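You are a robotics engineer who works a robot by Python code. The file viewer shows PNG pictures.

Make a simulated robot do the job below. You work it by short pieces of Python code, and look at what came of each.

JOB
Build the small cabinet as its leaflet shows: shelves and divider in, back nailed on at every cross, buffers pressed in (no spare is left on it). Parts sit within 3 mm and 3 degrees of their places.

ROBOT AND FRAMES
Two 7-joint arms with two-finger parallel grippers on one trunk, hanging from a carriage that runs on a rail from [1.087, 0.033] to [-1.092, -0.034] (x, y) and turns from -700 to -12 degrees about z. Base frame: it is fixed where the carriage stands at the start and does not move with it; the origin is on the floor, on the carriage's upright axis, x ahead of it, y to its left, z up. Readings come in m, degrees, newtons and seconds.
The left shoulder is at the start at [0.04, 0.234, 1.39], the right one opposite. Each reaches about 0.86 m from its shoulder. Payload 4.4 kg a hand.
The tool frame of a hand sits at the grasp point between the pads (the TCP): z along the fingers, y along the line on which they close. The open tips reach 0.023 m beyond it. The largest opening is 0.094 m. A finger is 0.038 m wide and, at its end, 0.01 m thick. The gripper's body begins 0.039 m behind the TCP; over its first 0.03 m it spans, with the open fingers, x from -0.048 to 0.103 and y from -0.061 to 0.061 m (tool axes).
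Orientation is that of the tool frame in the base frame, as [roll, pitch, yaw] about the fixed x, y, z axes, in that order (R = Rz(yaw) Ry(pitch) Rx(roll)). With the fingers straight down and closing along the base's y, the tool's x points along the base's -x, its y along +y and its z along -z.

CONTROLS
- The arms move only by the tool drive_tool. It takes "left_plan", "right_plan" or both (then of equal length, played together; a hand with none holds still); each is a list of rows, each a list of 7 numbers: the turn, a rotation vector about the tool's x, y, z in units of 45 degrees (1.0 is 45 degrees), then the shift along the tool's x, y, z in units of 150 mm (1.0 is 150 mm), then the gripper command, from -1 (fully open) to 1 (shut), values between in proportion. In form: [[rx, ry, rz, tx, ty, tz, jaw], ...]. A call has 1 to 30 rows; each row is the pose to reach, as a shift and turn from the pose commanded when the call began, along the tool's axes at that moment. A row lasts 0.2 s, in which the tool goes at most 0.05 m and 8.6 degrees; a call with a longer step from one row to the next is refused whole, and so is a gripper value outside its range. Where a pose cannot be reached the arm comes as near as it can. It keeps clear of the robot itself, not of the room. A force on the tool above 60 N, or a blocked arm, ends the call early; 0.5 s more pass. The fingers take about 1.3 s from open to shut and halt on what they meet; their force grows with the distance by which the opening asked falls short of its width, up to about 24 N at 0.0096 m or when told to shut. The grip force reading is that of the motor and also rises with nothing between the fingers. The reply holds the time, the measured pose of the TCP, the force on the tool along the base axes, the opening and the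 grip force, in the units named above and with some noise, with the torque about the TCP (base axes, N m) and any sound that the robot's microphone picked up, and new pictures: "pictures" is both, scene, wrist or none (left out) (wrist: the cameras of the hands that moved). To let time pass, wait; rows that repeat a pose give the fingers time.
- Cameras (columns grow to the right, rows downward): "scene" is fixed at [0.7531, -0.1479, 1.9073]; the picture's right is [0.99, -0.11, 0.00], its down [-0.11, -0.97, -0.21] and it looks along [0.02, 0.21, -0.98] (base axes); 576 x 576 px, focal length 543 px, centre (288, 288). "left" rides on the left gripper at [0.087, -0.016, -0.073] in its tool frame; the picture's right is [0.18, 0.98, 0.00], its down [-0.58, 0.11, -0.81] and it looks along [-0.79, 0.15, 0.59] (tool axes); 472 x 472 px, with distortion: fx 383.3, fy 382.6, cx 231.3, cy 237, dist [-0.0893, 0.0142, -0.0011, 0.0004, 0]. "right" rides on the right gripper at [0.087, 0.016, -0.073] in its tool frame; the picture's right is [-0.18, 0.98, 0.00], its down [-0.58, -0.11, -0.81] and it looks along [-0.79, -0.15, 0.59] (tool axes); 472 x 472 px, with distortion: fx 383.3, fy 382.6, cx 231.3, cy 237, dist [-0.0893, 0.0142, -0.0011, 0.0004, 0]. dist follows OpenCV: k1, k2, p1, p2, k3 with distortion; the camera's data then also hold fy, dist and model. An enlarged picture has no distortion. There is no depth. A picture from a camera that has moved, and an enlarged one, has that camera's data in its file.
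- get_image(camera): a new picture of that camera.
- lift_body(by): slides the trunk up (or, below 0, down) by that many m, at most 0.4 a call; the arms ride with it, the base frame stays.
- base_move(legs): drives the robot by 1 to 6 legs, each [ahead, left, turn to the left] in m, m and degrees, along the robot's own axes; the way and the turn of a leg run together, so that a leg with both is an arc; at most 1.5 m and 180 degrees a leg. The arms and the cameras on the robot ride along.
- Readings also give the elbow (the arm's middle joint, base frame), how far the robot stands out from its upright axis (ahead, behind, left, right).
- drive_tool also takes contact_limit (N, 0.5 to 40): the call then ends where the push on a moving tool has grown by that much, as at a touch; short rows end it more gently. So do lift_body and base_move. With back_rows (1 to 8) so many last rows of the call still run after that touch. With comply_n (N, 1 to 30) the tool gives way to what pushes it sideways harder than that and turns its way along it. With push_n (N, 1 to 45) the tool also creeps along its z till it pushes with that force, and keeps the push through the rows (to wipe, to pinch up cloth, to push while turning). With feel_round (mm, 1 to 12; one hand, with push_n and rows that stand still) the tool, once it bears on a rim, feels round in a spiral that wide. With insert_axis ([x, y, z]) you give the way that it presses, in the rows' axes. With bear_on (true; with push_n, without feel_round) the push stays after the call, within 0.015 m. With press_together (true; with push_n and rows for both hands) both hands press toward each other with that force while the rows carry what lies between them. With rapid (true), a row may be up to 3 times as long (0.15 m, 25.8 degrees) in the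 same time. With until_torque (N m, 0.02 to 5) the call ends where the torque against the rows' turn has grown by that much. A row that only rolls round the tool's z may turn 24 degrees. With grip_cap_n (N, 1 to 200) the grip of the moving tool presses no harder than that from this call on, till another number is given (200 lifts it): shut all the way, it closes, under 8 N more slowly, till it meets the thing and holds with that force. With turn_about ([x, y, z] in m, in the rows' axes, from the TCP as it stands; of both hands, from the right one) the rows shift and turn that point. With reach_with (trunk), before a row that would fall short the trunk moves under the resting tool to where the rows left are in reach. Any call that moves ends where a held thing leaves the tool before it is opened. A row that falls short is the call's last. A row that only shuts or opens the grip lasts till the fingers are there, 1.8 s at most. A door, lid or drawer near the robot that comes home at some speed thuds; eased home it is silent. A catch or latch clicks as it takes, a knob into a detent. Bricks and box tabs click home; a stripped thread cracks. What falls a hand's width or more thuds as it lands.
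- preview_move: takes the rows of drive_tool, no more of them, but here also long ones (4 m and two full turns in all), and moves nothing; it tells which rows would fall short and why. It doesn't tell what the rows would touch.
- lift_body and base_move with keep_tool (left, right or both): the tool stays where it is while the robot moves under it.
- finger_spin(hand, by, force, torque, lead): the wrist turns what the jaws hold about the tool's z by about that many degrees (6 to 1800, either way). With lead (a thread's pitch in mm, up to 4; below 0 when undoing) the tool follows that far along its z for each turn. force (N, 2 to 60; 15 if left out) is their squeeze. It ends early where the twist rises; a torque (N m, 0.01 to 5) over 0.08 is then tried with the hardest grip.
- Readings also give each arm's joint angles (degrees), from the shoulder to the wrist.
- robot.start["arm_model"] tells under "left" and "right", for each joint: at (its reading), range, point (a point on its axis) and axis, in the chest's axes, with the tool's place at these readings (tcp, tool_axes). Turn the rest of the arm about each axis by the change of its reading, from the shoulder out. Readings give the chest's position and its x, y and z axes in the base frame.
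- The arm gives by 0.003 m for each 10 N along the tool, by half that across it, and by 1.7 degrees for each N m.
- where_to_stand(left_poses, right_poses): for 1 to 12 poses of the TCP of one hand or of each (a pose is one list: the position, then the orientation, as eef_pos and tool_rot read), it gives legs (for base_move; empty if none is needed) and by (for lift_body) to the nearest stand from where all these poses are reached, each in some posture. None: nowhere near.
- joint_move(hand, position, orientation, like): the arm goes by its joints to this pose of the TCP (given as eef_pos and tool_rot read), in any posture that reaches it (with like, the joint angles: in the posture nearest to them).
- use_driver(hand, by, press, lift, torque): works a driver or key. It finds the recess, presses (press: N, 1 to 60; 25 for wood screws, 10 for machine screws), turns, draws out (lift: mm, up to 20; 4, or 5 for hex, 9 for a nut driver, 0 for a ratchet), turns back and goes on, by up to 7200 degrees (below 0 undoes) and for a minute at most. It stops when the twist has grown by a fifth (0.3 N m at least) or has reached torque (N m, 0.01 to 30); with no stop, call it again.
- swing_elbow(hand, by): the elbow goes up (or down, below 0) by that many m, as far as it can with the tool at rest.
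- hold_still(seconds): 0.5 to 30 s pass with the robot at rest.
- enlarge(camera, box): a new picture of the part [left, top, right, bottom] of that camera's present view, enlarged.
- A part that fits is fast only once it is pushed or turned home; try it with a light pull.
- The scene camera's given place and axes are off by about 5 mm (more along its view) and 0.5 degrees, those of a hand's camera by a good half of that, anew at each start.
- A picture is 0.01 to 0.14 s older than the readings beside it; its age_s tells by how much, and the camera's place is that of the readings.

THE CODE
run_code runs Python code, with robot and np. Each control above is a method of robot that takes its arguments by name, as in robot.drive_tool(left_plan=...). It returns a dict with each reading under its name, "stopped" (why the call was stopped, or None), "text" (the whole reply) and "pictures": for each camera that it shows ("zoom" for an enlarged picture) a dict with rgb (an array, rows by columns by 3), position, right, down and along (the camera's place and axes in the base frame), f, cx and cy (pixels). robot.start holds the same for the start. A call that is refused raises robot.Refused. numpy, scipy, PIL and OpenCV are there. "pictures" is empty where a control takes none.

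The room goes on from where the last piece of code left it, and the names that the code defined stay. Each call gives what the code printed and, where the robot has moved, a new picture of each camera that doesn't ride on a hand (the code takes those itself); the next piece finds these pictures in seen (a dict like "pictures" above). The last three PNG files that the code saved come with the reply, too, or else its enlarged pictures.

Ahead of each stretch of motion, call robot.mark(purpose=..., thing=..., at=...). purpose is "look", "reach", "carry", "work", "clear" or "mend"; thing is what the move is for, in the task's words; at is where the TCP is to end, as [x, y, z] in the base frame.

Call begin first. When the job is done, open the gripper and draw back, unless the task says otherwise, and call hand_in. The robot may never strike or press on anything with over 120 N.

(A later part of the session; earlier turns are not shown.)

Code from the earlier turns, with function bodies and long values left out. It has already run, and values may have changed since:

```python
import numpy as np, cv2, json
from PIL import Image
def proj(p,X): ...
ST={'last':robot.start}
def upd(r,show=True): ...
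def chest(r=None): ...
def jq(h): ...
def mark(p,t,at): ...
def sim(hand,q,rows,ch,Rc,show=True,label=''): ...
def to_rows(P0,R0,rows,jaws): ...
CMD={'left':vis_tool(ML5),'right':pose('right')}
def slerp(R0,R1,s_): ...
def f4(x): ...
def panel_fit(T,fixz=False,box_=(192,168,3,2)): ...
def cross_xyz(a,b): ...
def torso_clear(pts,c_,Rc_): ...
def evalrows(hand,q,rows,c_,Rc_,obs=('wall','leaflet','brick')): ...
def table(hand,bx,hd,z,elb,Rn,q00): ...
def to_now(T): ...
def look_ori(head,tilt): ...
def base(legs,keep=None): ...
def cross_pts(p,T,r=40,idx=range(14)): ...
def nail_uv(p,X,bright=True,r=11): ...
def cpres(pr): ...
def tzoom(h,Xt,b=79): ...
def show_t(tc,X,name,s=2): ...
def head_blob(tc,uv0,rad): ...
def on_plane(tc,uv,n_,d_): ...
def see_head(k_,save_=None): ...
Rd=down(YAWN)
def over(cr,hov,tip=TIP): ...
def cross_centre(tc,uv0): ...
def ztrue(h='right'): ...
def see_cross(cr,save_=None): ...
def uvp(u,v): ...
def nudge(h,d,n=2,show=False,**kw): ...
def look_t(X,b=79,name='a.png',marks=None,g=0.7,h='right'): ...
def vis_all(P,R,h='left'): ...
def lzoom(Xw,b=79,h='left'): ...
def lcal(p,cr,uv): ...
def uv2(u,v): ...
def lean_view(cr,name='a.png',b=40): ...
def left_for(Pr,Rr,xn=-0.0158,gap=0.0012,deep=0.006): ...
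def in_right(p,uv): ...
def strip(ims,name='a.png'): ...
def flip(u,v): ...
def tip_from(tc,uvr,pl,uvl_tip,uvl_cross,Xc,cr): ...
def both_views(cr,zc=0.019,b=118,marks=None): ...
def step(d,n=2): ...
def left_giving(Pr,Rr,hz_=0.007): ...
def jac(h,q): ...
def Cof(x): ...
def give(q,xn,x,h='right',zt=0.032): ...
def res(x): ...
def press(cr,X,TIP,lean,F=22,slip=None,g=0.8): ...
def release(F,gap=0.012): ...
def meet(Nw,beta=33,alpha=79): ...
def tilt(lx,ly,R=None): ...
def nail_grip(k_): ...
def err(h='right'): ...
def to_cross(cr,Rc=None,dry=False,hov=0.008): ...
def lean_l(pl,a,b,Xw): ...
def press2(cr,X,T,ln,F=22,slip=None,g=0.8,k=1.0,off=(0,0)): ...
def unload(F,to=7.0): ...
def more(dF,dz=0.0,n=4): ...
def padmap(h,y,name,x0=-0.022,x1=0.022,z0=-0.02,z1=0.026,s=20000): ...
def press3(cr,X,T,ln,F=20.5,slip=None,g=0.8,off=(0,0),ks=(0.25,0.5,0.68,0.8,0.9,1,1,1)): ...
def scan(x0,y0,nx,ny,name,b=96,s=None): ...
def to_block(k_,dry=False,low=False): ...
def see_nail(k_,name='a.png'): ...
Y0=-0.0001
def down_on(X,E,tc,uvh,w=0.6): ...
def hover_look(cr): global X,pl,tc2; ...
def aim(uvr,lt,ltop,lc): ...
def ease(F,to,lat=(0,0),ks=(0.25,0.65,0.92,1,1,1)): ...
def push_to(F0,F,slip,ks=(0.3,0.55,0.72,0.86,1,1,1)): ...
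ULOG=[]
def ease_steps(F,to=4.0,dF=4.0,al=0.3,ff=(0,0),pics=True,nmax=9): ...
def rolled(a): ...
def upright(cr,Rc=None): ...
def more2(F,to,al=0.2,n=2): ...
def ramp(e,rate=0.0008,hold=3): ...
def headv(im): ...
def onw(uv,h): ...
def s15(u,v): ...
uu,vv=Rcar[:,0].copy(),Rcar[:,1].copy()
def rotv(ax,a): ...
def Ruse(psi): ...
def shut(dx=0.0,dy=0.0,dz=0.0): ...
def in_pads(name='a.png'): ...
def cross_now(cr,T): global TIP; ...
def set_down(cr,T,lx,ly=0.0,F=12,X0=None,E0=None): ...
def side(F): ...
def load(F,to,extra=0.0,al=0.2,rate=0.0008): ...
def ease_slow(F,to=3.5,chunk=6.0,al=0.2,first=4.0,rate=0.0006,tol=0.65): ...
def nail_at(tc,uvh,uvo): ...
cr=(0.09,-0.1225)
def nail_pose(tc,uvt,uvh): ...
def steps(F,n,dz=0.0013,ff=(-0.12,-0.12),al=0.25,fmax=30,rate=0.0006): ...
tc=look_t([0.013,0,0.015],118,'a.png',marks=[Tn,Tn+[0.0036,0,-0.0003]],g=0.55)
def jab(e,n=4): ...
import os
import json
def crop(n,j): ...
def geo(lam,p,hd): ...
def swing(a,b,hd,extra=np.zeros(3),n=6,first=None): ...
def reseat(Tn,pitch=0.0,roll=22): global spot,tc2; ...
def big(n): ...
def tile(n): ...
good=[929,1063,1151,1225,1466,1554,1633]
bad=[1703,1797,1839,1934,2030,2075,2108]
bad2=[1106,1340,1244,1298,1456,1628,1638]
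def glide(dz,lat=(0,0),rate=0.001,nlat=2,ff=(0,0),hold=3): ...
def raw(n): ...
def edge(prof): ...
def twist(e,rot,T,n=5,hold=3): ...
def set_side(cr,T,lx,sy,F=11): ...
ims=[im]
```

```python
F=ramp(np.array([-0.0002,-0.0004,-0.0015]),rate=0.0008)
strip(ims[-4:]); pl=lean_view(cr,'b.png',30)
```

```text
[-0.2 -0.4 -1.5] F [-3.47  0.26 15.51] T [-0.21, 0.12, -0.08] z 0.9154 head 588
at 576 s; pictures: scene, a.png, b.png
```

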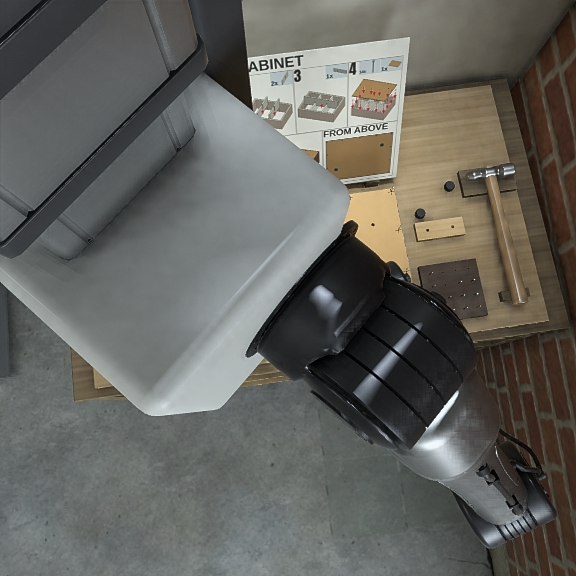

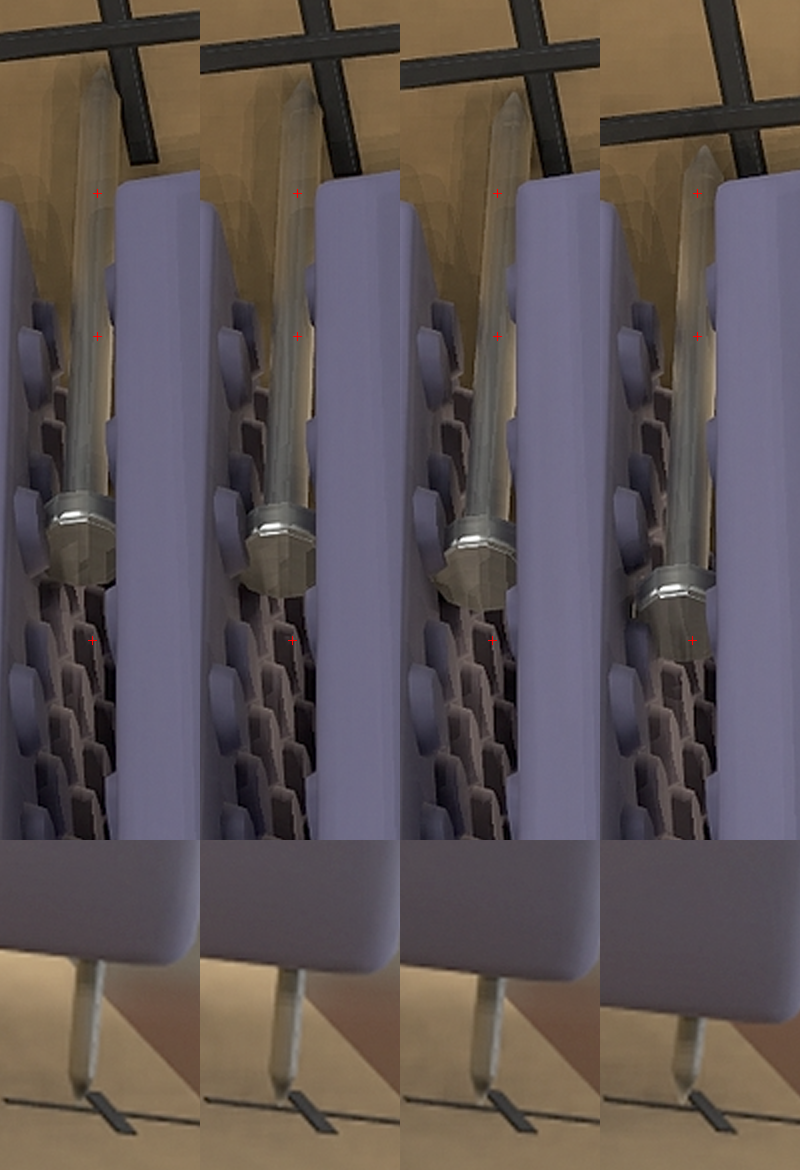

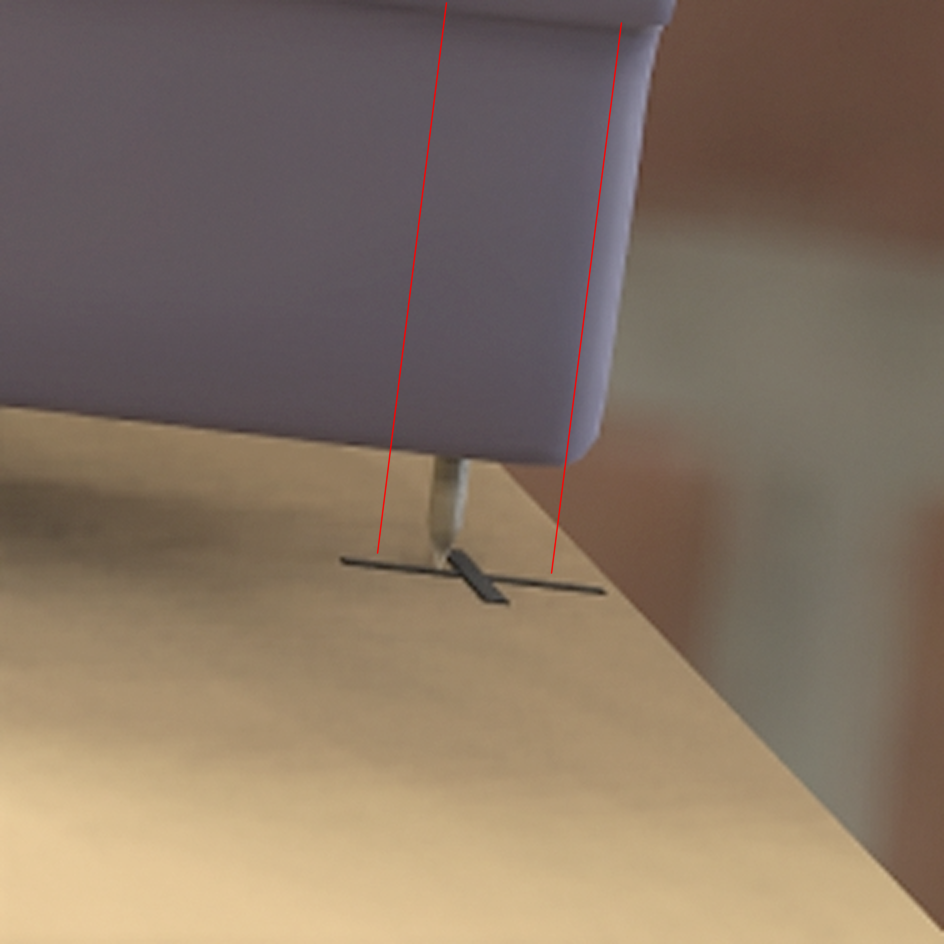

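```python
print(good,bad,bad2)
ps=sorted(os.listdir('pics')); zs=sorted([p for p in ps if p.endswith('zoom.json')],key=lambda s:int(s.split('_')[0]))
ZJ=[(int(p.split('_')[0]),json.load(open('pics/'+p))) for p in zs]
BV=[(n,j) for n,j in ZJ if (round(j['f']),round(j['cx']),round(j['cy']))==(1501,233,605)]
L=[n for n,j in BV]; print([(n,headv(big(n))) for n in L])
Image.fromarray(np.vstack([np.hstack([tile(n) for n in (good+[L[-9]]*10)[:10][i*5:i*5+5]]) for i in range(2)])).save('a.png')
```

```text
[929, 1063, 1151, 1225, 1466, 1554, 1633] [1703, 1797, 1839, 1934, 2030, 2075, 2108] [1106, 1340, 1244, 1298, 1456, 1628, 1638]
[(918, 610), (923, 610), (929, 627), (935, 627), (941, 629), (947, 629), (951, 430), (983, 645), (1063, 601), (1068, 600), (1073, 600), (1106, 737), (1111, 779), (1122, 809), (1151, 618), (1156, 612), (1161, 839), (1225, 567), (1230, 568), (1234, 570), (1239, 621), (1244, 721), (1249, 720), (1253, 720), (1257, 720), (1261, 720), (1265, 720), (1269, 720), (1298, 606), (1307, 643), (1335, 537), (1340, 593), (1345, 654), (1350, 678), (1355, 685), (1360, 724), (1451, 463), (1456, 514), (1461, 551), (1466, 592), (1471, 587), (1476, 589), (1480, 590), (1484, 590), (1488, 590), (1492, 589), (1496, 589), (1500, 589), (1505, 587), (1510, 617), (1544, 586), (1549, 591), (1554, 616), (1559, 619), (1564, 623), (1568, 626), (1572, 626), (1576, 631), (1581, 628), (1585, 632), (1589, 630), (1593, 630), (1598, 622), (1628, 573), (1633, 602), (1638, 698), (1677, 577), (1684, 577), (1691, 586), (1698, 623), (1703, 623), (1708, 666), (1783, 504), (1790, 526), (1797, 584), (1802, 622), (1808, 741), (1839, 524), (1846, 590), (1853, 599), (1884, 565), (1888, 567), (1895, 565), (1902, 566), (1934, 579), (1941, 658), (1948, 687), (1952, 693), (1956, 705), (1960, 728), (1964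, 734), (1968, 740), (1972, 740), (1976, 748), (2012, 430), (2016, 442), (2023, 568), (2030, 573), (2037, 762), (2054, 552), (2059, 552), (2063, 552), (2067, 568), (2071, 568), (2075, 587), (2079, 605), (2083, 629), (2088, 636), (2092, 641), (2096, 642), (2100, 642), (2104, 662), (2108, 690), (2135, 552), (2142, 642), (2149, 647), (2168, 647), (2173, 647), (2177, 656), (2182, 657), (2186, 663), (2191, 694), (2196, 750), (2234, 495), (2241, 500), (2245, 514), (2252, 526), (2259, 539), (2266, 588)]
at 576 s; pictures: a.png
```

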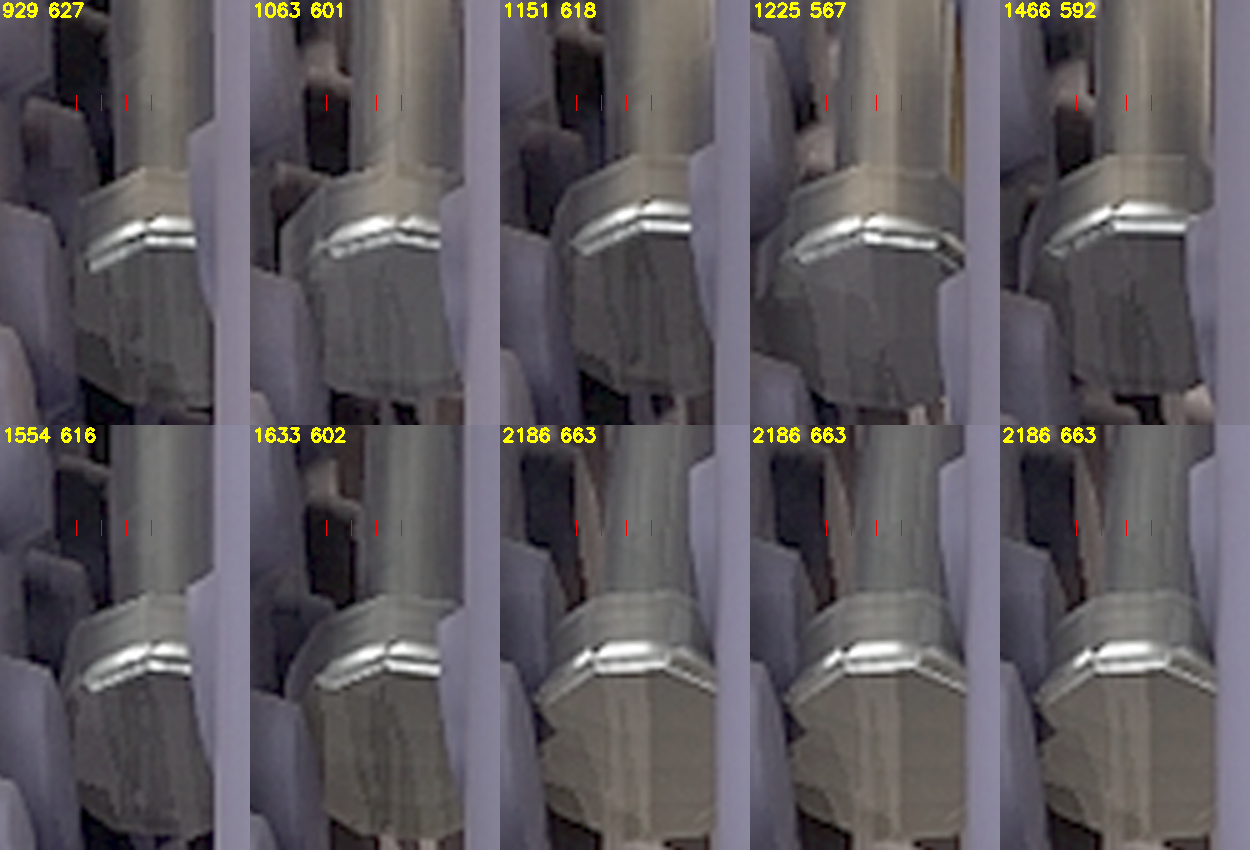

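```python
Image.fromarray(np.vstack([np.hstack([tile(n) for n in L_]) for L_ in ([1340,1691,1797,1846,1853,1934],[2030,2075,2079,2135,2259,2266])])).save('a.png')
Image.fromarray(np.hstack([big(n) for n in (929,1063,1151,1225,1466,1554,1633)])).save('b.png')
Image.fromarray(np.hstack([big(n) for n in (1340,1691,1797,1853,1934,2075,2266)])).save('c.png')
```

```text
at 576 s; pictures: a.png, b.png, c.png
```

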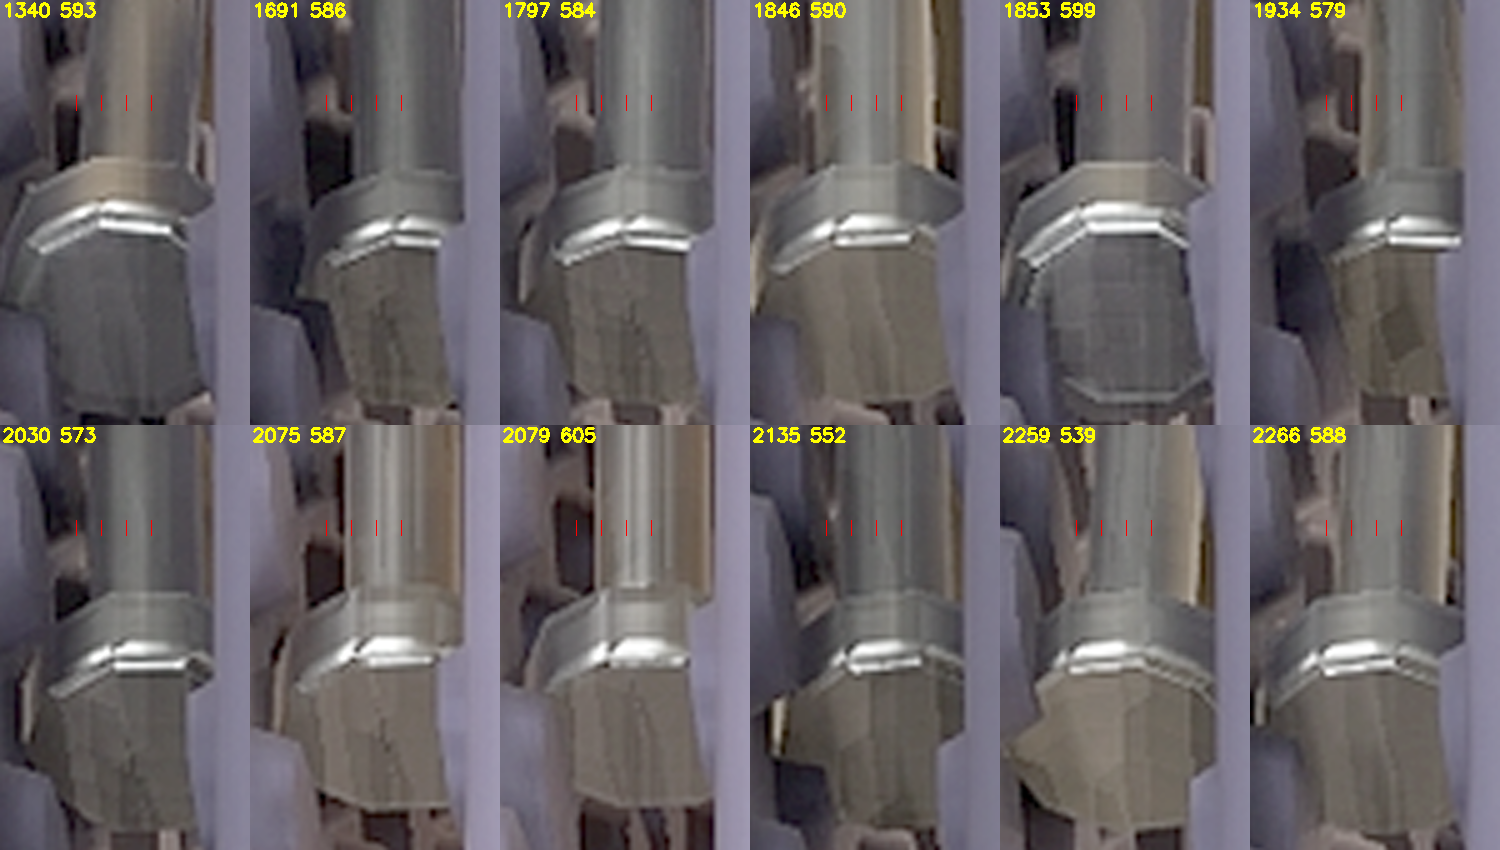

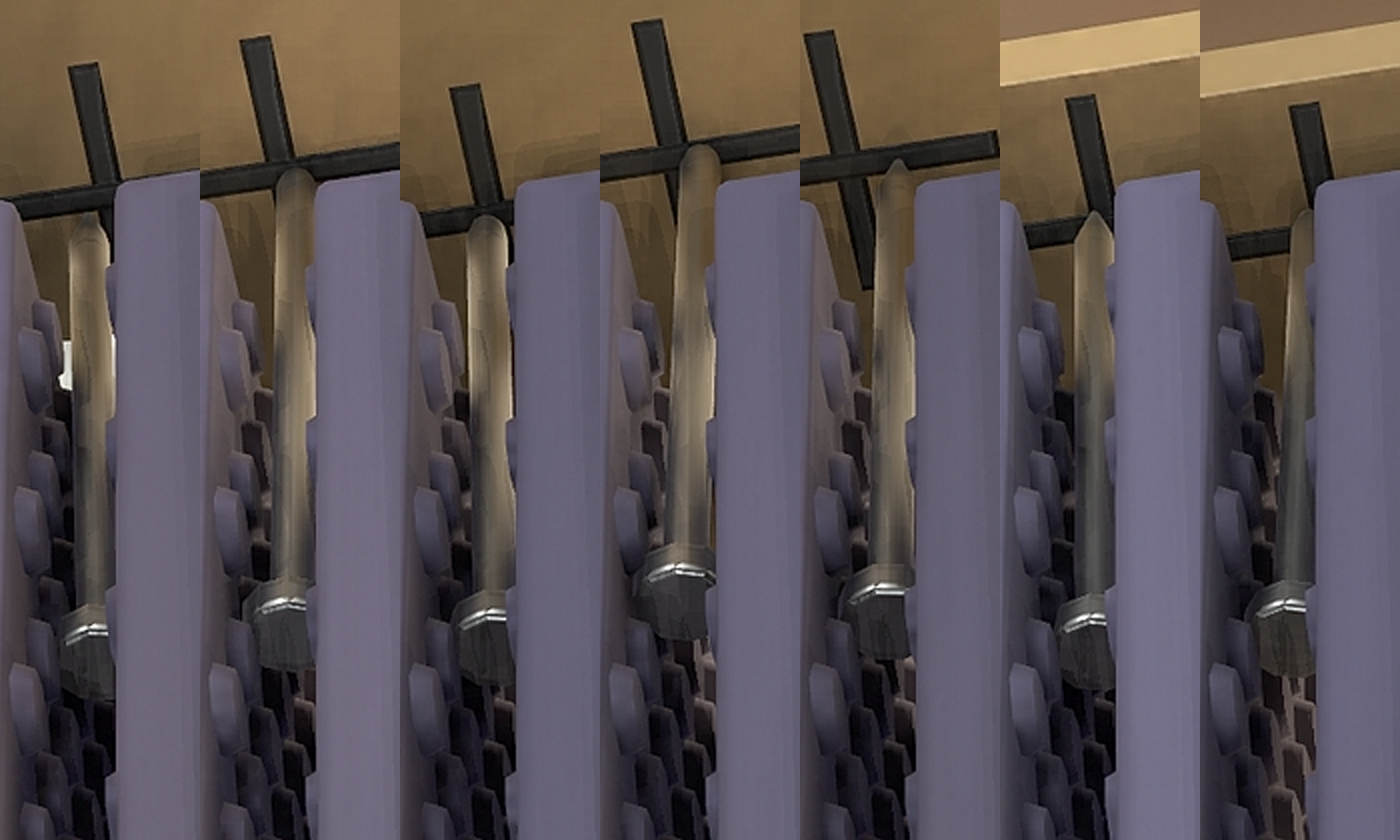

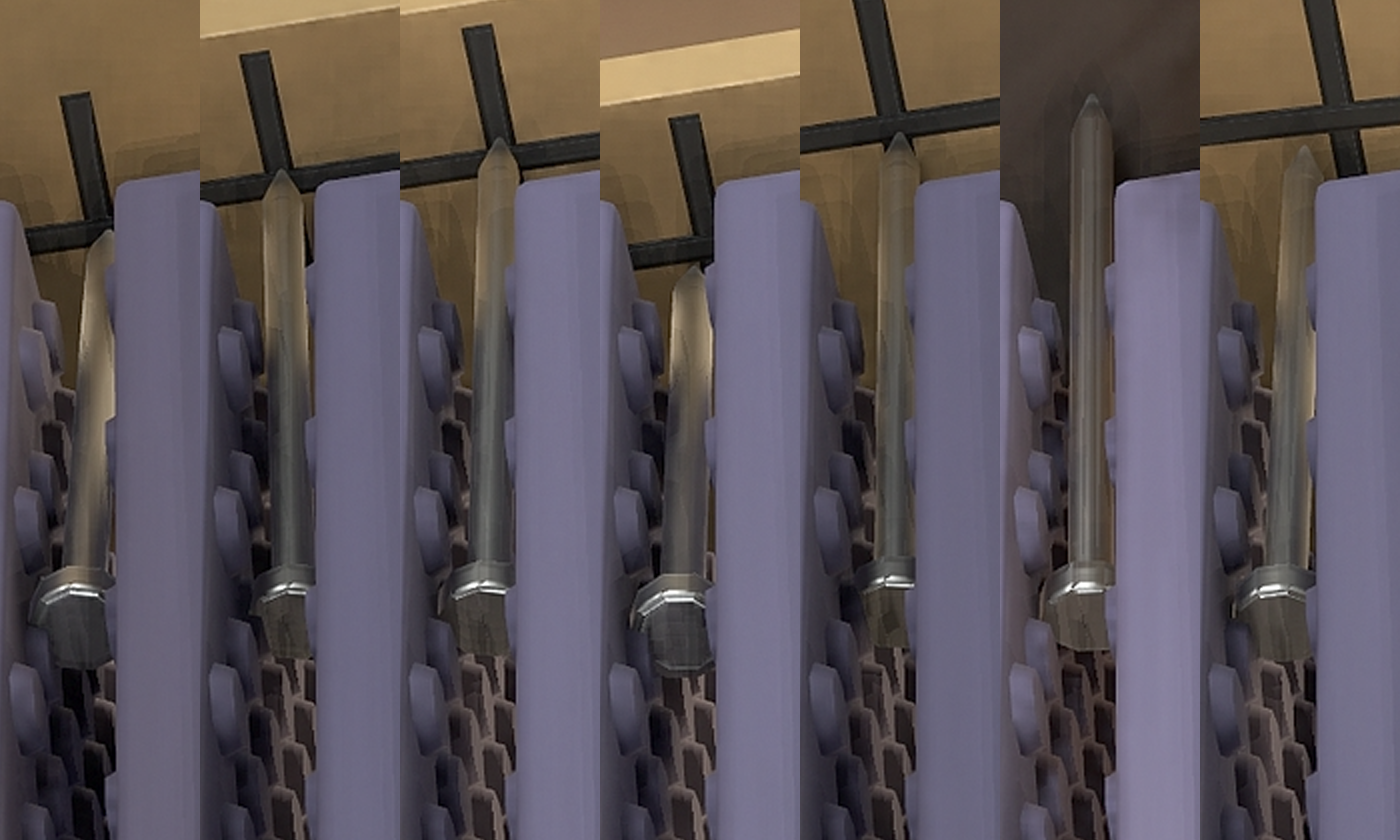

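```python
for i,u in enumerate(ULOG):
    try: print(i,u[0],(np.array(u[1])*1000).round(1),np.array(u[2]).round(1),u[3] if isinstance(u[3],str) else '')
    except Exception as e: print(i,u)
for n,j in BV[:8]+BV[28:72]:
    print(n,headv(big(n)),np.round(j['position'],4),end=' | ')
print(BV[0][1].keys())
```

```text
0 (0.1725, -0.042) [0.3 0.3 1.5] [ 1.1  0.1 15.6] 
1 (0.1725, -0.042) [0.7 0.4 1.5] [-0.4 -0.7 13.5] 
2 (0.1725, -0.042) [0.3 0.2 1.5] [-1.  -0.1 11.1] 
3 (0.1725, -0.042) [0.1 0.4 1.5] [-0.5 -0.8  5.9] 
4 (0.1725, -0.042) [ 0.  -0.1  0.7] [-0.1  1.7  2.5] 
5 (0.1725, -0.042) [-0.   0.5 -0. ] [-0.4 -0.3  3.4] 
6 (0.1725, -0.042) [-0.1 -0.3 -2.6] [ 0.2 -0.4 14.9] 
7 (0.1725, -0.042) [ 0.5  1.9 -0.8] [ 1.6 -0.9 15.1] 
8 (0.1725, -0.042) [ 0.5 -0.3 -1.6] [ 0.1  0.9 14.9] 
9 (0.1725, -0.042) [-0.2 -0.5 -1.3] [ 0.1 -0.2 16.2] 
10 (0.1725, -0.042) [-0.7 -0.8 -3.7] [-1.   0.5 15.7] 
11 (0.1725, -0.042) [-0.6  0.  -3.2] [-0.8 -0.3 16.2] 
12 (0.1725, -0.042) [-0.6  0.  -2. ] [-0.1 -0.1 17.1] 
13 (0.1725, -0.042) [-0.2 -0.2 -1.9] [-0.  -0.1 18.3] 
14 (0.1725, -0.042) [-0.6 -0.7 -2.9] [-0.7  0.4 24.6] 
15 (0.1725, -0.042) [0.4 0.6 1.5] [-1.3  1.1 19.3] 
16 (0.1725, -0.042) [0.3 0.8 2.3] [-0.2 -0.2 12.3] 
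17 (0.1725, -0.042) [0.5 0.6 2.3] [0.6 0.4 7.3] 
18 (0.1725, -0.042) [0.5 0.5 1.4] [0.4 1.  4.2] 
19 (0.1725, -0.042) [0.1 0.2 0. ] [0.6 0.9 2.3] 
20 (0.1725, -0.042) [0.1 0.2 0. ] [0.  0.4 3.3] 
21 (0.1725, -0.1225) [ 0.  -2.  -0.3] [ 0.6  1.8 12.9] 
22 (0.1725, -0.1225) [-0.1 -0.3 -2.7] [-0.3 -0.6 15.7] 
23 (0.1725, -0.1225) [-0.2  0.5 -1.2] [-0.4 -1.  17.6] 
24 (0.1725, -0.1225) [-0.8 -0.6 -3.1] [-0.4 -1.3 25.9] 
25 (0.1725, -0.1225) [-0.6 -0.5 -2.6] [ 0.5 -0.  30.1] 
26 (0.1725, -0.1225) [-0.7 -0.4 -3.7] [ 0.1 -0.8 36.2] 
27 (0.1725, -0.1225) [-0.9 -0.5 -4. ] [ 0.5 -0.7 38.4] 
28 (0.1725, -0.1225) [1.2 1.  3.6] [ 0.3 -1.  28.4] 
29 (0.1725, -0.1225) [1.3 1.  4.3] [ 2.  -1.3 17.5] 
30 (0.1725, -0.1225) [1.6 0.8 4.3] [ 1.1 -1.2  4.8] 
31 (0.1725, -0.1225) [ 0.2 -0.2  0. ] [-0.2 -1.4  5.4] 
32 (0.09, -0.1225) [-0.4 -0.1 -3.4] [-0.  -0.1 15.8] 
33 (0.09, -0.1225) [-0.5 -0.7 -4. ] [-1.4 -2.1 16.2] 
34 (0.09, -0.1225) [-0.2  0.6 -1.5] [ 0.2 -1.7 12. ] 
35 (0.09, -0.1225) [-0.2  0.8 -1.3] [ 1.  -1.1 13.9] 
36 (0.09, -0.1225) [ 0.  -0.3 -1.7] [ 1.7  0.2 15.1] 
37 (0.09, -0.1225) [ 0.7  0.  -1. ] [ 0.4 -0.8 17. ] 
38 (0.09, -0.1225) [-0.1 -0.3 -1.3] [ 0.6  0.3 15.7] 
39 (0.09, -0.1225) [-0.2 -0.4 -3.2] [ 0.2 -0.  15.6] 
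40 (0.09, -0.1225) [ 0.   0.  -2.9] [ 0.   0.2 15.7] 
41 (0.09, -0.1225) [-0.1 -0.1 -1.2] [-0.1  0.8 14.8] 
42 (0.09, -0.1225) [-0.2 -0.3 -4.5] [-0.2  0.8 15.2] jab
43 (0.09, -0.1225) [-0.3  1.9 -5.2] [ 0.2 -6.8 13.6] 
44 (0.09, -0.1225) [-0.3 -0.5 -4.9] [ 0.1  0.8 15.1] jab
45 (0.09, -0.1225) [ 0.  -0.9 -1.4] [-0.2 -0.2 15.2] 
46 (0.09, -0.1225) [-0.  -0.  -0.5] [ 0.2 -0.7 15.9] 
47 (0.09, -0.1225) [ 0.  -0.1 -0.5] [ 0.  -0.6 16.1] 
48 (0.09, -0.1225) [ 0.  -0.1 -0.5] [-0.4 -0.8 15.7] 
49 (0.09, -0.1225) [-0.1 -0.1 -0.5] [ 0.3 -0.3 14.1] 
50 (0.09, -0.1225) [ 0.  -0.  -0.5] [ 0.  -0.7 15.7] 
51 (0.09, -0.1225) [ 0.  -0.1 -0.5] [-0.4 -1.1 15.4] 
52 (0.09, -0.1225) [-0.1 -0.2 -0.5] [ 0.  -1.1 15.8] 
53 (0.09, -0.1225) [ 0.3 -2.4  0.2] [-0.5  1.2 13.2] 
54 (0.09, -0.1225) [ -1.6  -1.4 -12. ] [ 0.5 -0.6 21.4] jab
55 (0.09, -0.1225) [ 0.   0.  -0.6] [-0.  -0.2 13.8] 
56 (0.09, -0.1225) [-0.  -0.  -0.6] [ 0.1 -0.3 13.7] 
57 (0.09, -0.1225) [ 0.  -0.  -0.6] [ 0.3  1.2 14.8] 
58 (0.09, -0.1225) [ 0.   0.2 -0.6] [ 0.1  2.  14.8] 
59 (0.09, -0.1225) [ 0.   0.3 -0.6] [-0.4  1.4 15.9] 
60 (0.09, -0.1225) [-0.1  0.2 -0.6] [-0.1  1.4 15.9] 
61 (0.09, -0.1225) [-0.   0.2 -0.6] [-0.3  2.6 15. ] 
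62 (0.09, -0.1225) [ 0. -3.  0.] [-0.3  2.  12.2] 
63 (0.09, -0.1225) [ 0.  -0.1 -0.6] [-0.2  1.7 14.7] 
64 (0.09, -0.1225) [ 0.  -0.1 -0.6] [-0.3  1.8 15.2] 
65 (0.09, -0.1225) [ 0.  -0.1 -0.6] [-0.2  0.8 14.8] 
66 (0.09, -0.1225) [ 0.  -0.1 -0.6] [-0.7  0.5 15.9] 
67 (0.09, -0.1225) [ 0.  -0.1 -0.6] [-0.   0.4 15.9] 
68 (0.09, -0.1225) [-0.2 -0.9 -5.4] [-1.   1.  16.9] glide
69 (0.09, -0.1225) [ 0.3  0.2 -1.2] [ 0.2  0.5 15.3] 
70 (0.09, -0.1225) [1.3 0.  0. ] [-1.3  0.3 14.2] twist
71 (0.09, -0.1225) [1.6 0.1 0. ] [-2.   0.6 14.4] 
72 (0.09, -0.1225) [ 0.2  0.  -1.2] [-3.7 -0.7 15.7] 
73 (0.09, -0.1225) [-1.2 -0.  -1.3] [-2.3 -1.  15.6] 
74 (0.09, -0.1225) [-0.7 -0.1  1.4] [-0.5 -0.8 10.1] 
75 (0.09, -0.1225) [ 0.3  1.4 -0.8] [-1.2 -1.  13.4] 
76 (0.09, -0.1225) [ 0.1  0.  -1.2] [-2.2  0.8 16.2] 
77 (0.09, -0.1225) [ 0.6 -0.7 -0.5] [-2.1  0.9 15.6] 
78 (0.09, -0.1225) [ 1.  -0.6 -0.6] [-4.4  1.7 16.2] 
79 (0.09, -0.1225) [-0.2 -0.4 -1.5] [-3.5  0.3 15.5] 
918 610 [0.9929 0.1591 0.9912] | 923 610 [0.9924 0.161  0.9898] | 929 627 [0.9928 0.161  0.99  ] | 935 627 [0.9932 0.1608 0.9871] | 941 629 [0.9932 0.161  0.9869] | 947 629 [0.9928 0.1607 0.9868] | 951 430 [0.9921 0.1615 0.9879] | 983 645 [0.994  0.0811 0.9884] | 1298 606 [ 0.9943 -0.0008  0.9861] | 1307 643 [0.9939 0.0034 0.9864] | 1335 537 [0.9955 0.0064 0.9954] | 1340 593 [0.9963 0.0049 0.9938] | 1345 654 [ 0.9955 -0.0008  0.985 ] | 1350 678 [0.9945 0.0002 0.9824] | 1355 685 [0.9961 0.0006 0.9818] | 1360 724 [ 0.9943 -0.0003  0.9806] | 1451 463 [ 0.9925 -0.002   0.9965] | 1456 514 [0.9928 0.0001 0.9941] | 1461 551 [ 0.992  -0.0011  0.9925] | 1466 592 [ 0.9933 -0.0008  0.9894] | 1471 587 [ 0.992  -0.0001  0.9889] | 1476 589 [ 0.9921 -0.      0.9884] | 1480 590 [ 0.9926 -0.0015  0.9871] | 1484 590 [ 0.9925 -0.0013  0.987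 ] | 1488 590 [ 0.9924 -0.0015  0.9868] | 1492 589 [ 0.9923 -0.0016  0.9867] | 1496 589 [ 0.9915 -0.0012  0.9873] | 1500 589 [ 0.9916 -0.001   0.9874] | 1505 587 [0.9931 0.0008 0.9873] | 1510 617 [ 0.9926 -0.0024  0.9874] | 1544 586 [ 0.999  -0.0806  0.9918] | 1549 591 [ 0.9985 -0.0827  0.9915] | 1554 616 [ 0.9979 -0.0837  0.9912] | 1559 619 [ 0.997  -0.0853  0.9888] | 1564 623 [ 0.9978 -0.0844  0.9886] | 1568 626 [ 0.9981 -0.084   0.9881] | 1572 626 [ 0.998  -0.0838  0.9879] | 1576 631 [ 0.9969 -0.0845  0.9837] | 1581 628 [ 0.9968 -0.0845  0.9835] | 1585 632 [ 0.9968 -0.0847  0.9833] | 1589 630 [ 0.9981 -0.0847  0.9829] | 1593 630 [ 0.9983 -0.0846  0.983 ] | 1598 622 [ 0.9981 -0.0849  0.9831] | 1628 573 [ 0.9175 -0.0869  0.9914] | 1633 602 [ 0.9171 -0.0878  0.9893] | 1638 698 [ 0.9172 -0.0879  0.9853] | 1677 577 [ 0.9156 -0.0875  0.9925] | 1684 577 [ 0.9155 -0.0874  0.9924] | 1691 586 [ 0.9161 -0.0854  0.9905] | 1698 623 [ 0.9133 -0.0851  0.989 ] | 1703 623 [ 0.9135 -0.085   0.9891] | 1708 666 [ 0.9144 -0.0854  0.9872] | dict_keys(['position', 'right', 'down', 'along', 'f', 'cx', 'cy', 'age_s'])
at 576 s; pictures: none, as the robot has not moved
```

```python
g=ST['last']['left_finger_gap']; outs=[]
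for sgn in (-1,1):
    y=sgn*g/2; tcp_=tzoom('left',np.array([0.003,y,0.004]),200)
    xs=np.arange(-22,22,0.05); zs_=np.arange(-16,26,0.05); XX,ZZ=np.meshgrid(xs,zs_)
    uv=proj(tcp_,np.c_[XX.ravel()*1e-3,np.full(XX.size,y),ZZ.ravel()*1e-3]).astype(np.float32)
    im=cv2.remap(np.clip((tcp_['rgb']/255.)**0.6*255,0,255).astype(np.uint8),uv[:,0].reshape(XX.shape),uv[:,1].reshape(XX.shape),cv2.INTER_CUBIC)
    for x,z in [(13,5.8),(10,5.8),(-13,5.8),(0,0),(19,23),(-19,23),(13,2)]: cv2.drawMarker(im,(int((x+22)/0.05),int((z+16)/0.05)),(255,0,0),cv2.MARKER_CROSS,15,1)
    outs.append(im)
Image.fromarray(np.hstack(outs)).save('a.png')
for x in (0.009,0.010,0.011,0.012,0.013,0.014,0.015):
    tc=dict(tzoom('right',np.array([0.012,0,0.019]),118)) if x==0.009 else tc
    print(x,[(proj(tc,np.array([x+dx,Y0,z]))[0]*2+1-[380,80]).round() for dx,z in ((0.0016,0.0058),(0,0.0058))])
```

```text
0.009 [array([102., 686.]), array([110., 717.])]
0.01 [array([ 97., 666.]), array([105., 698.])]
0.011 [array([ 91., 645.]), array([100., 678.])]
0.012 [array([ 86., 625.]), array([ 95., 658.])]
0.013 [array([ 81., 604.]), array([ 89., 637.])]
0.014 [array([ 75., 582.]), array([ 84., 616.])]
0.015 [array([ 70., 561.]), array([ 79., 595.])]
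at 576 s; pictures: a.png
```

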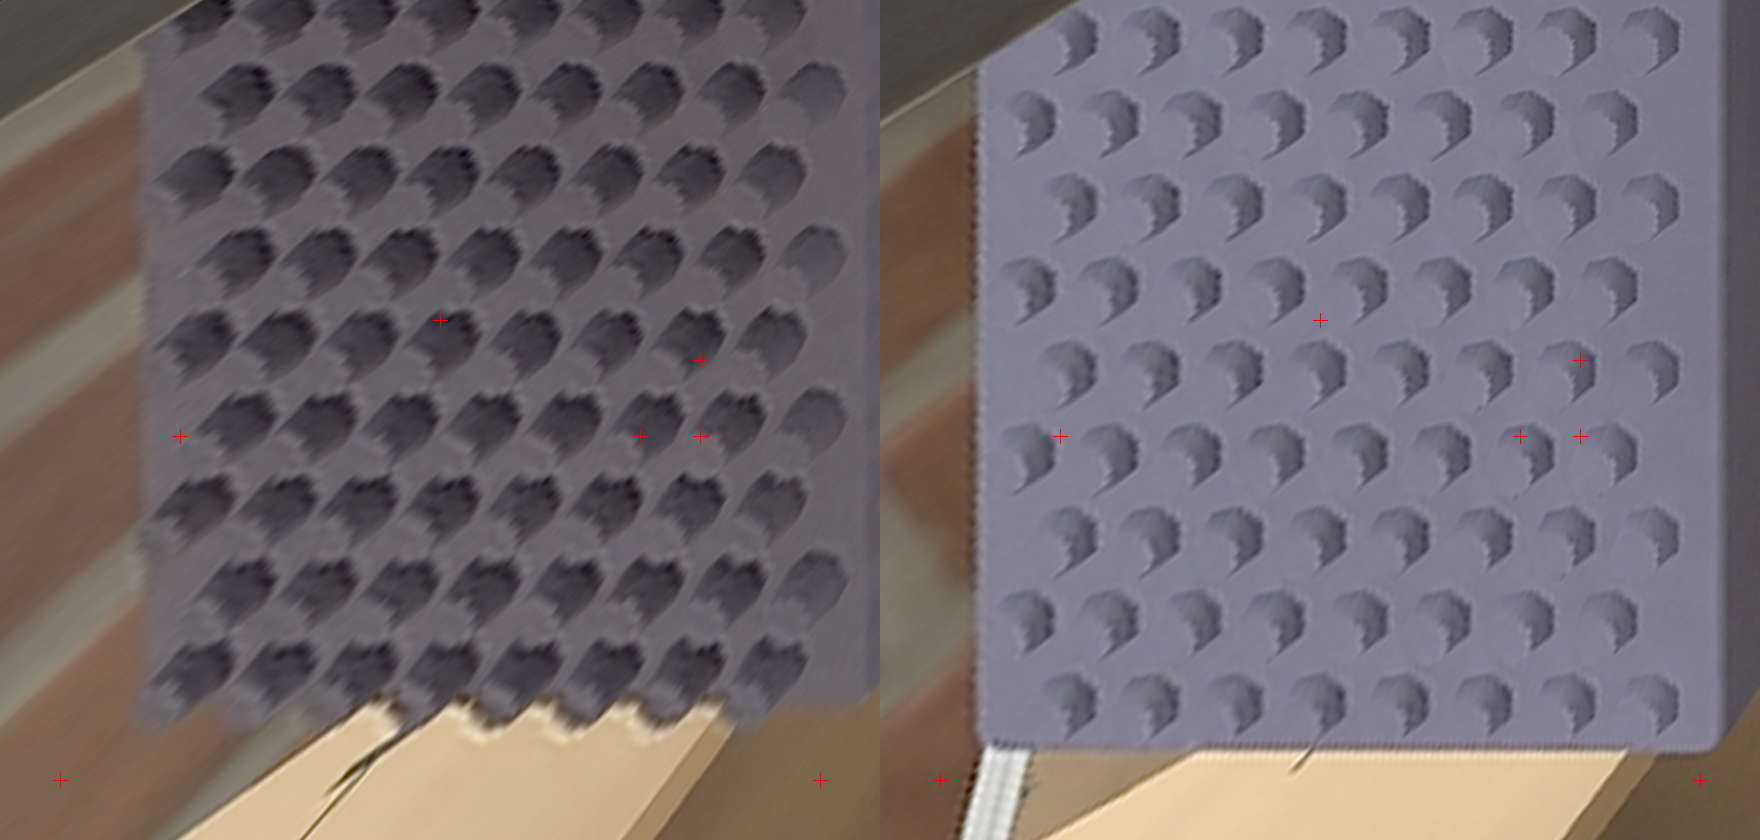

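```python
HD=np.array([0.0139,-0.0004,0.0056]); P,R=CMD['right']
H0=P+R@HD+[-0.0020,0.0,0.0026]   # the head's commanded place once the side push is off and the load is light
R33=rotv(uu,33)@Rd
rows=[(P+[-0.0012,0,0.0016],R,0)]
for s in (1-np.cos(np.pi*np.arange(1,8)/7))/2:
    Ri=slerp(R,R33,s); rows.append((H0-Ri@HD,Ri,0))
rows+=[rows[-1]]*2
sim('right',jq('right'),rows,*chest(),label='sim')
mark('mend','nail',rows[-1][0]-[0,0,0.004])
r=robot.drive_tool(right_plan=to_rows(P,R,rows,[1.0]*len(rows)),pictures='none'); upd(r,False); CMD['right']=rows[-1][:2]
F=np.array(r['right_mean force']); print(F,r['right_tool_rot'],r['stopped'])
tc2=look_t([0.018,0,0.016],118,'a.png',marks=[[0.0139,Y0,0.0056],[0.0282,Y0,0.0276]]); pl=lean_view(cr,'b.png',40)
```

```text
sim 10 rows q [-11.  52. -58. 111.   2. -29.  24.] elb [ 0.992 -0.351  1.241] err 0.0 0.0 margin 30.0 j 4 {}
[ 0.87 -1.67  6.03] [-179.6, 32.7, -87.9] None
at 578 s; pictures: scene, a.png, b.png
```

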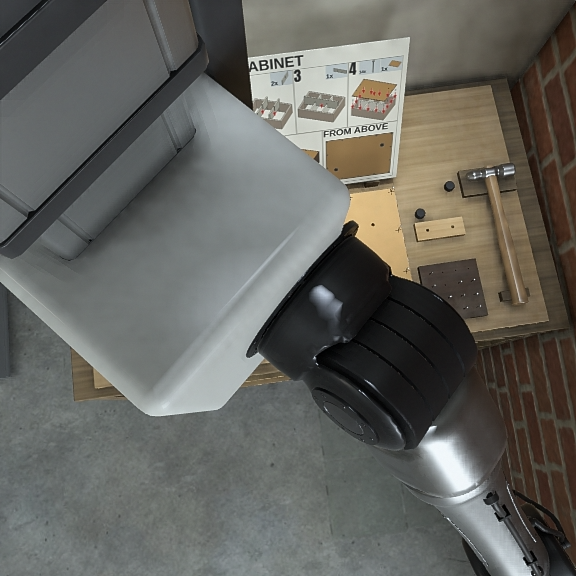

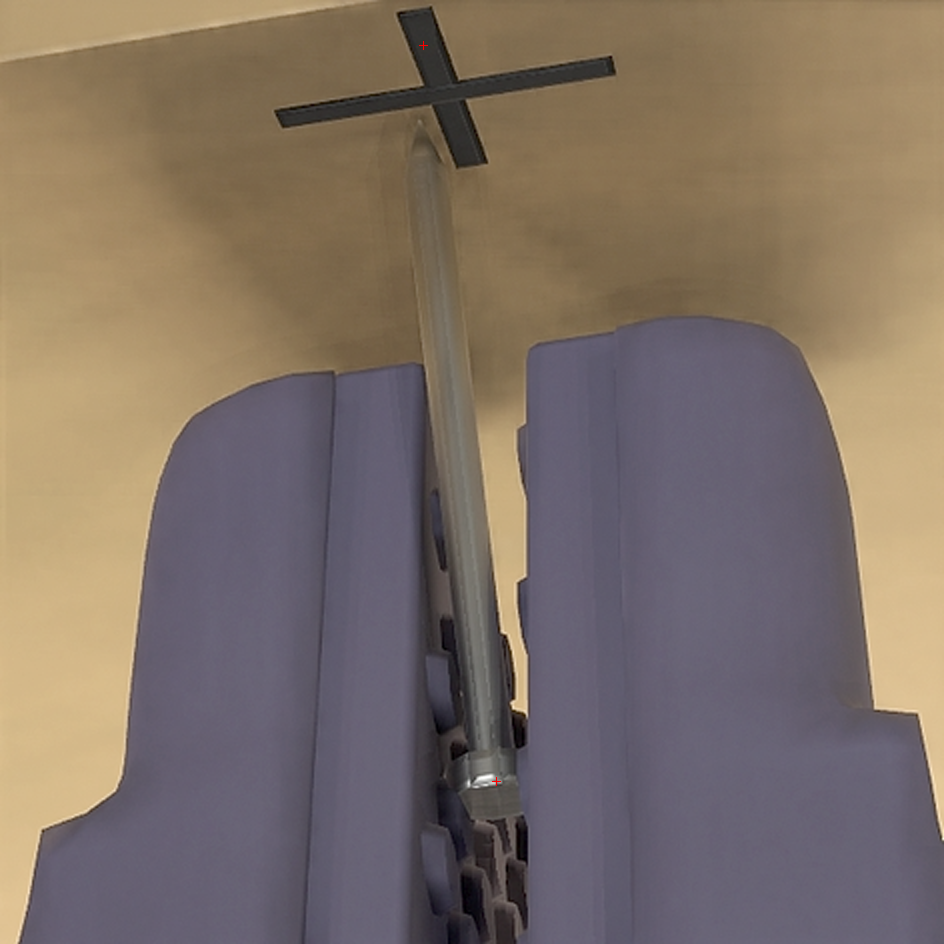

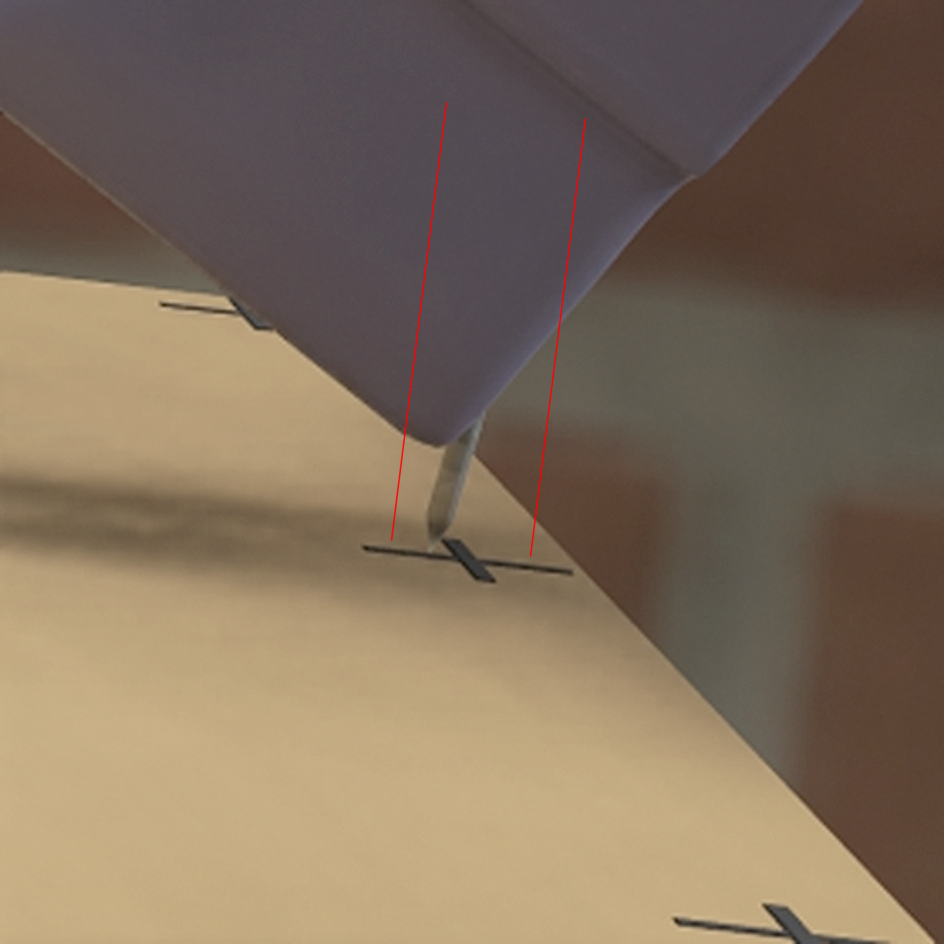

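```python
P,R=CMD['right']
pts=[(0.1,1.2,-0.3),(0.2,2.8,-0.6),(0.2,4.2,-1.2),(0.2,4.8,-2.4),(0.1,4.8,-3.8),(0,4.6,-5.2),(0,4.4,-6.6),(0,4.3,-7.8)]+[(0,4.3,-8.2)]*4
rows=[(P+np.array(p_)*0.001,R,0) for p_ in pts]
r=robot.drive_tool(right_plan=to_rows(P,R,rows,[1.0]*len(rows)),pictures='none'); upd(r,False); CMD['right']=rows[-1][:2]
F=np.array(r['right_mean force']); print(F,r['right_eef_pos'])
tc2=look_t([0.018,0,0.016],118,'a.png',marks=[[0.0139,Y0,0.0056],[0.0105,Y0,0.001]]); pl=lean_view(cr,'b.png',40)
```

```text
[-0.23  4.22 15.33] [0.93, 0.0087, 0.9167]
at 581 s; pictures: scene, a.png, b.png
```

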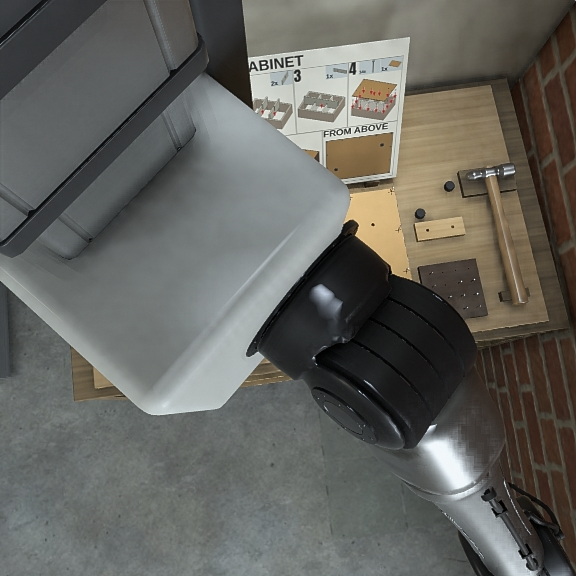

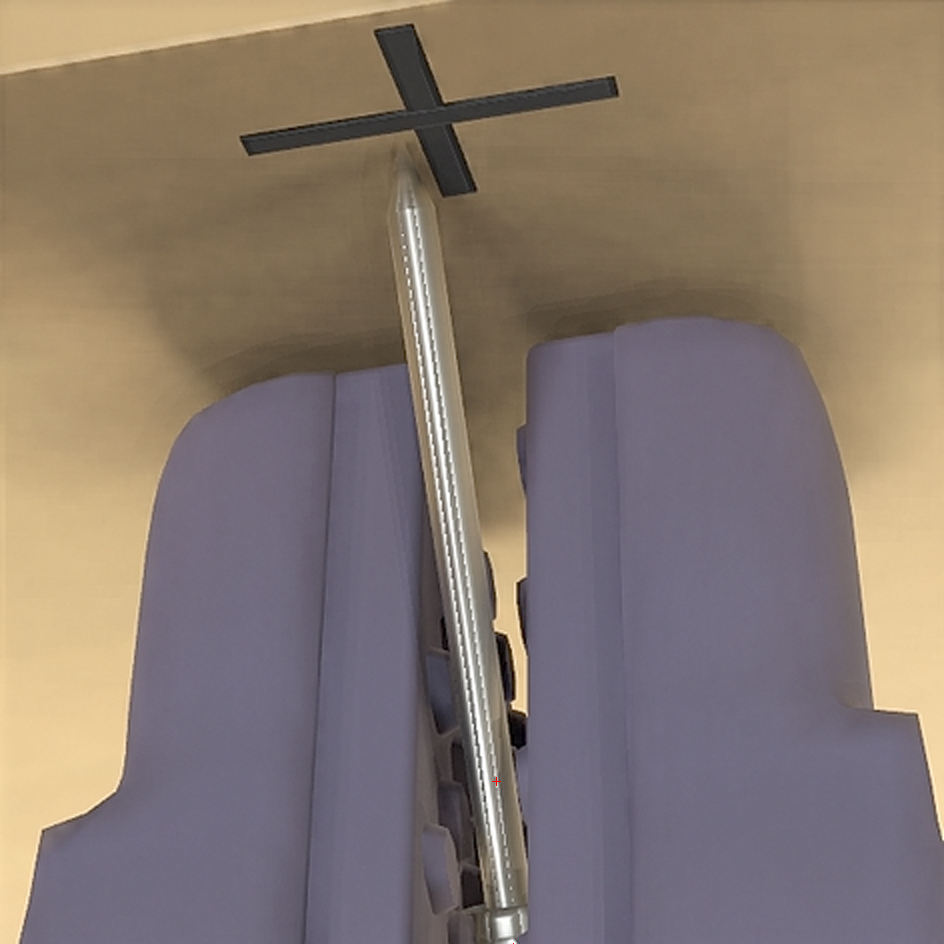

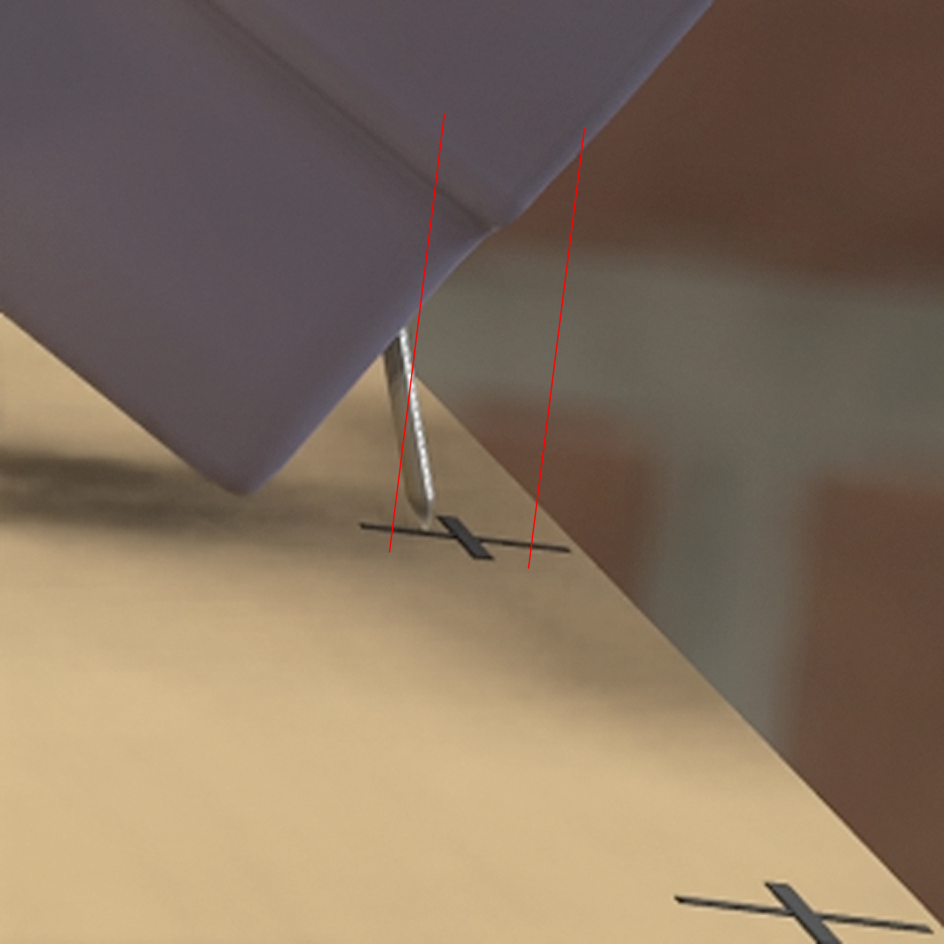

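```python
tc2=look_t([0.018,0,0.010],140,'a.png',marks=[[0.0139,Y0,0.0056],[0.0105,Y0,0.001]])
print(err()*1000)
```

```text
[-6.1482 -1.3861 -1.1158]
at 581 s; pictures: a.png
```

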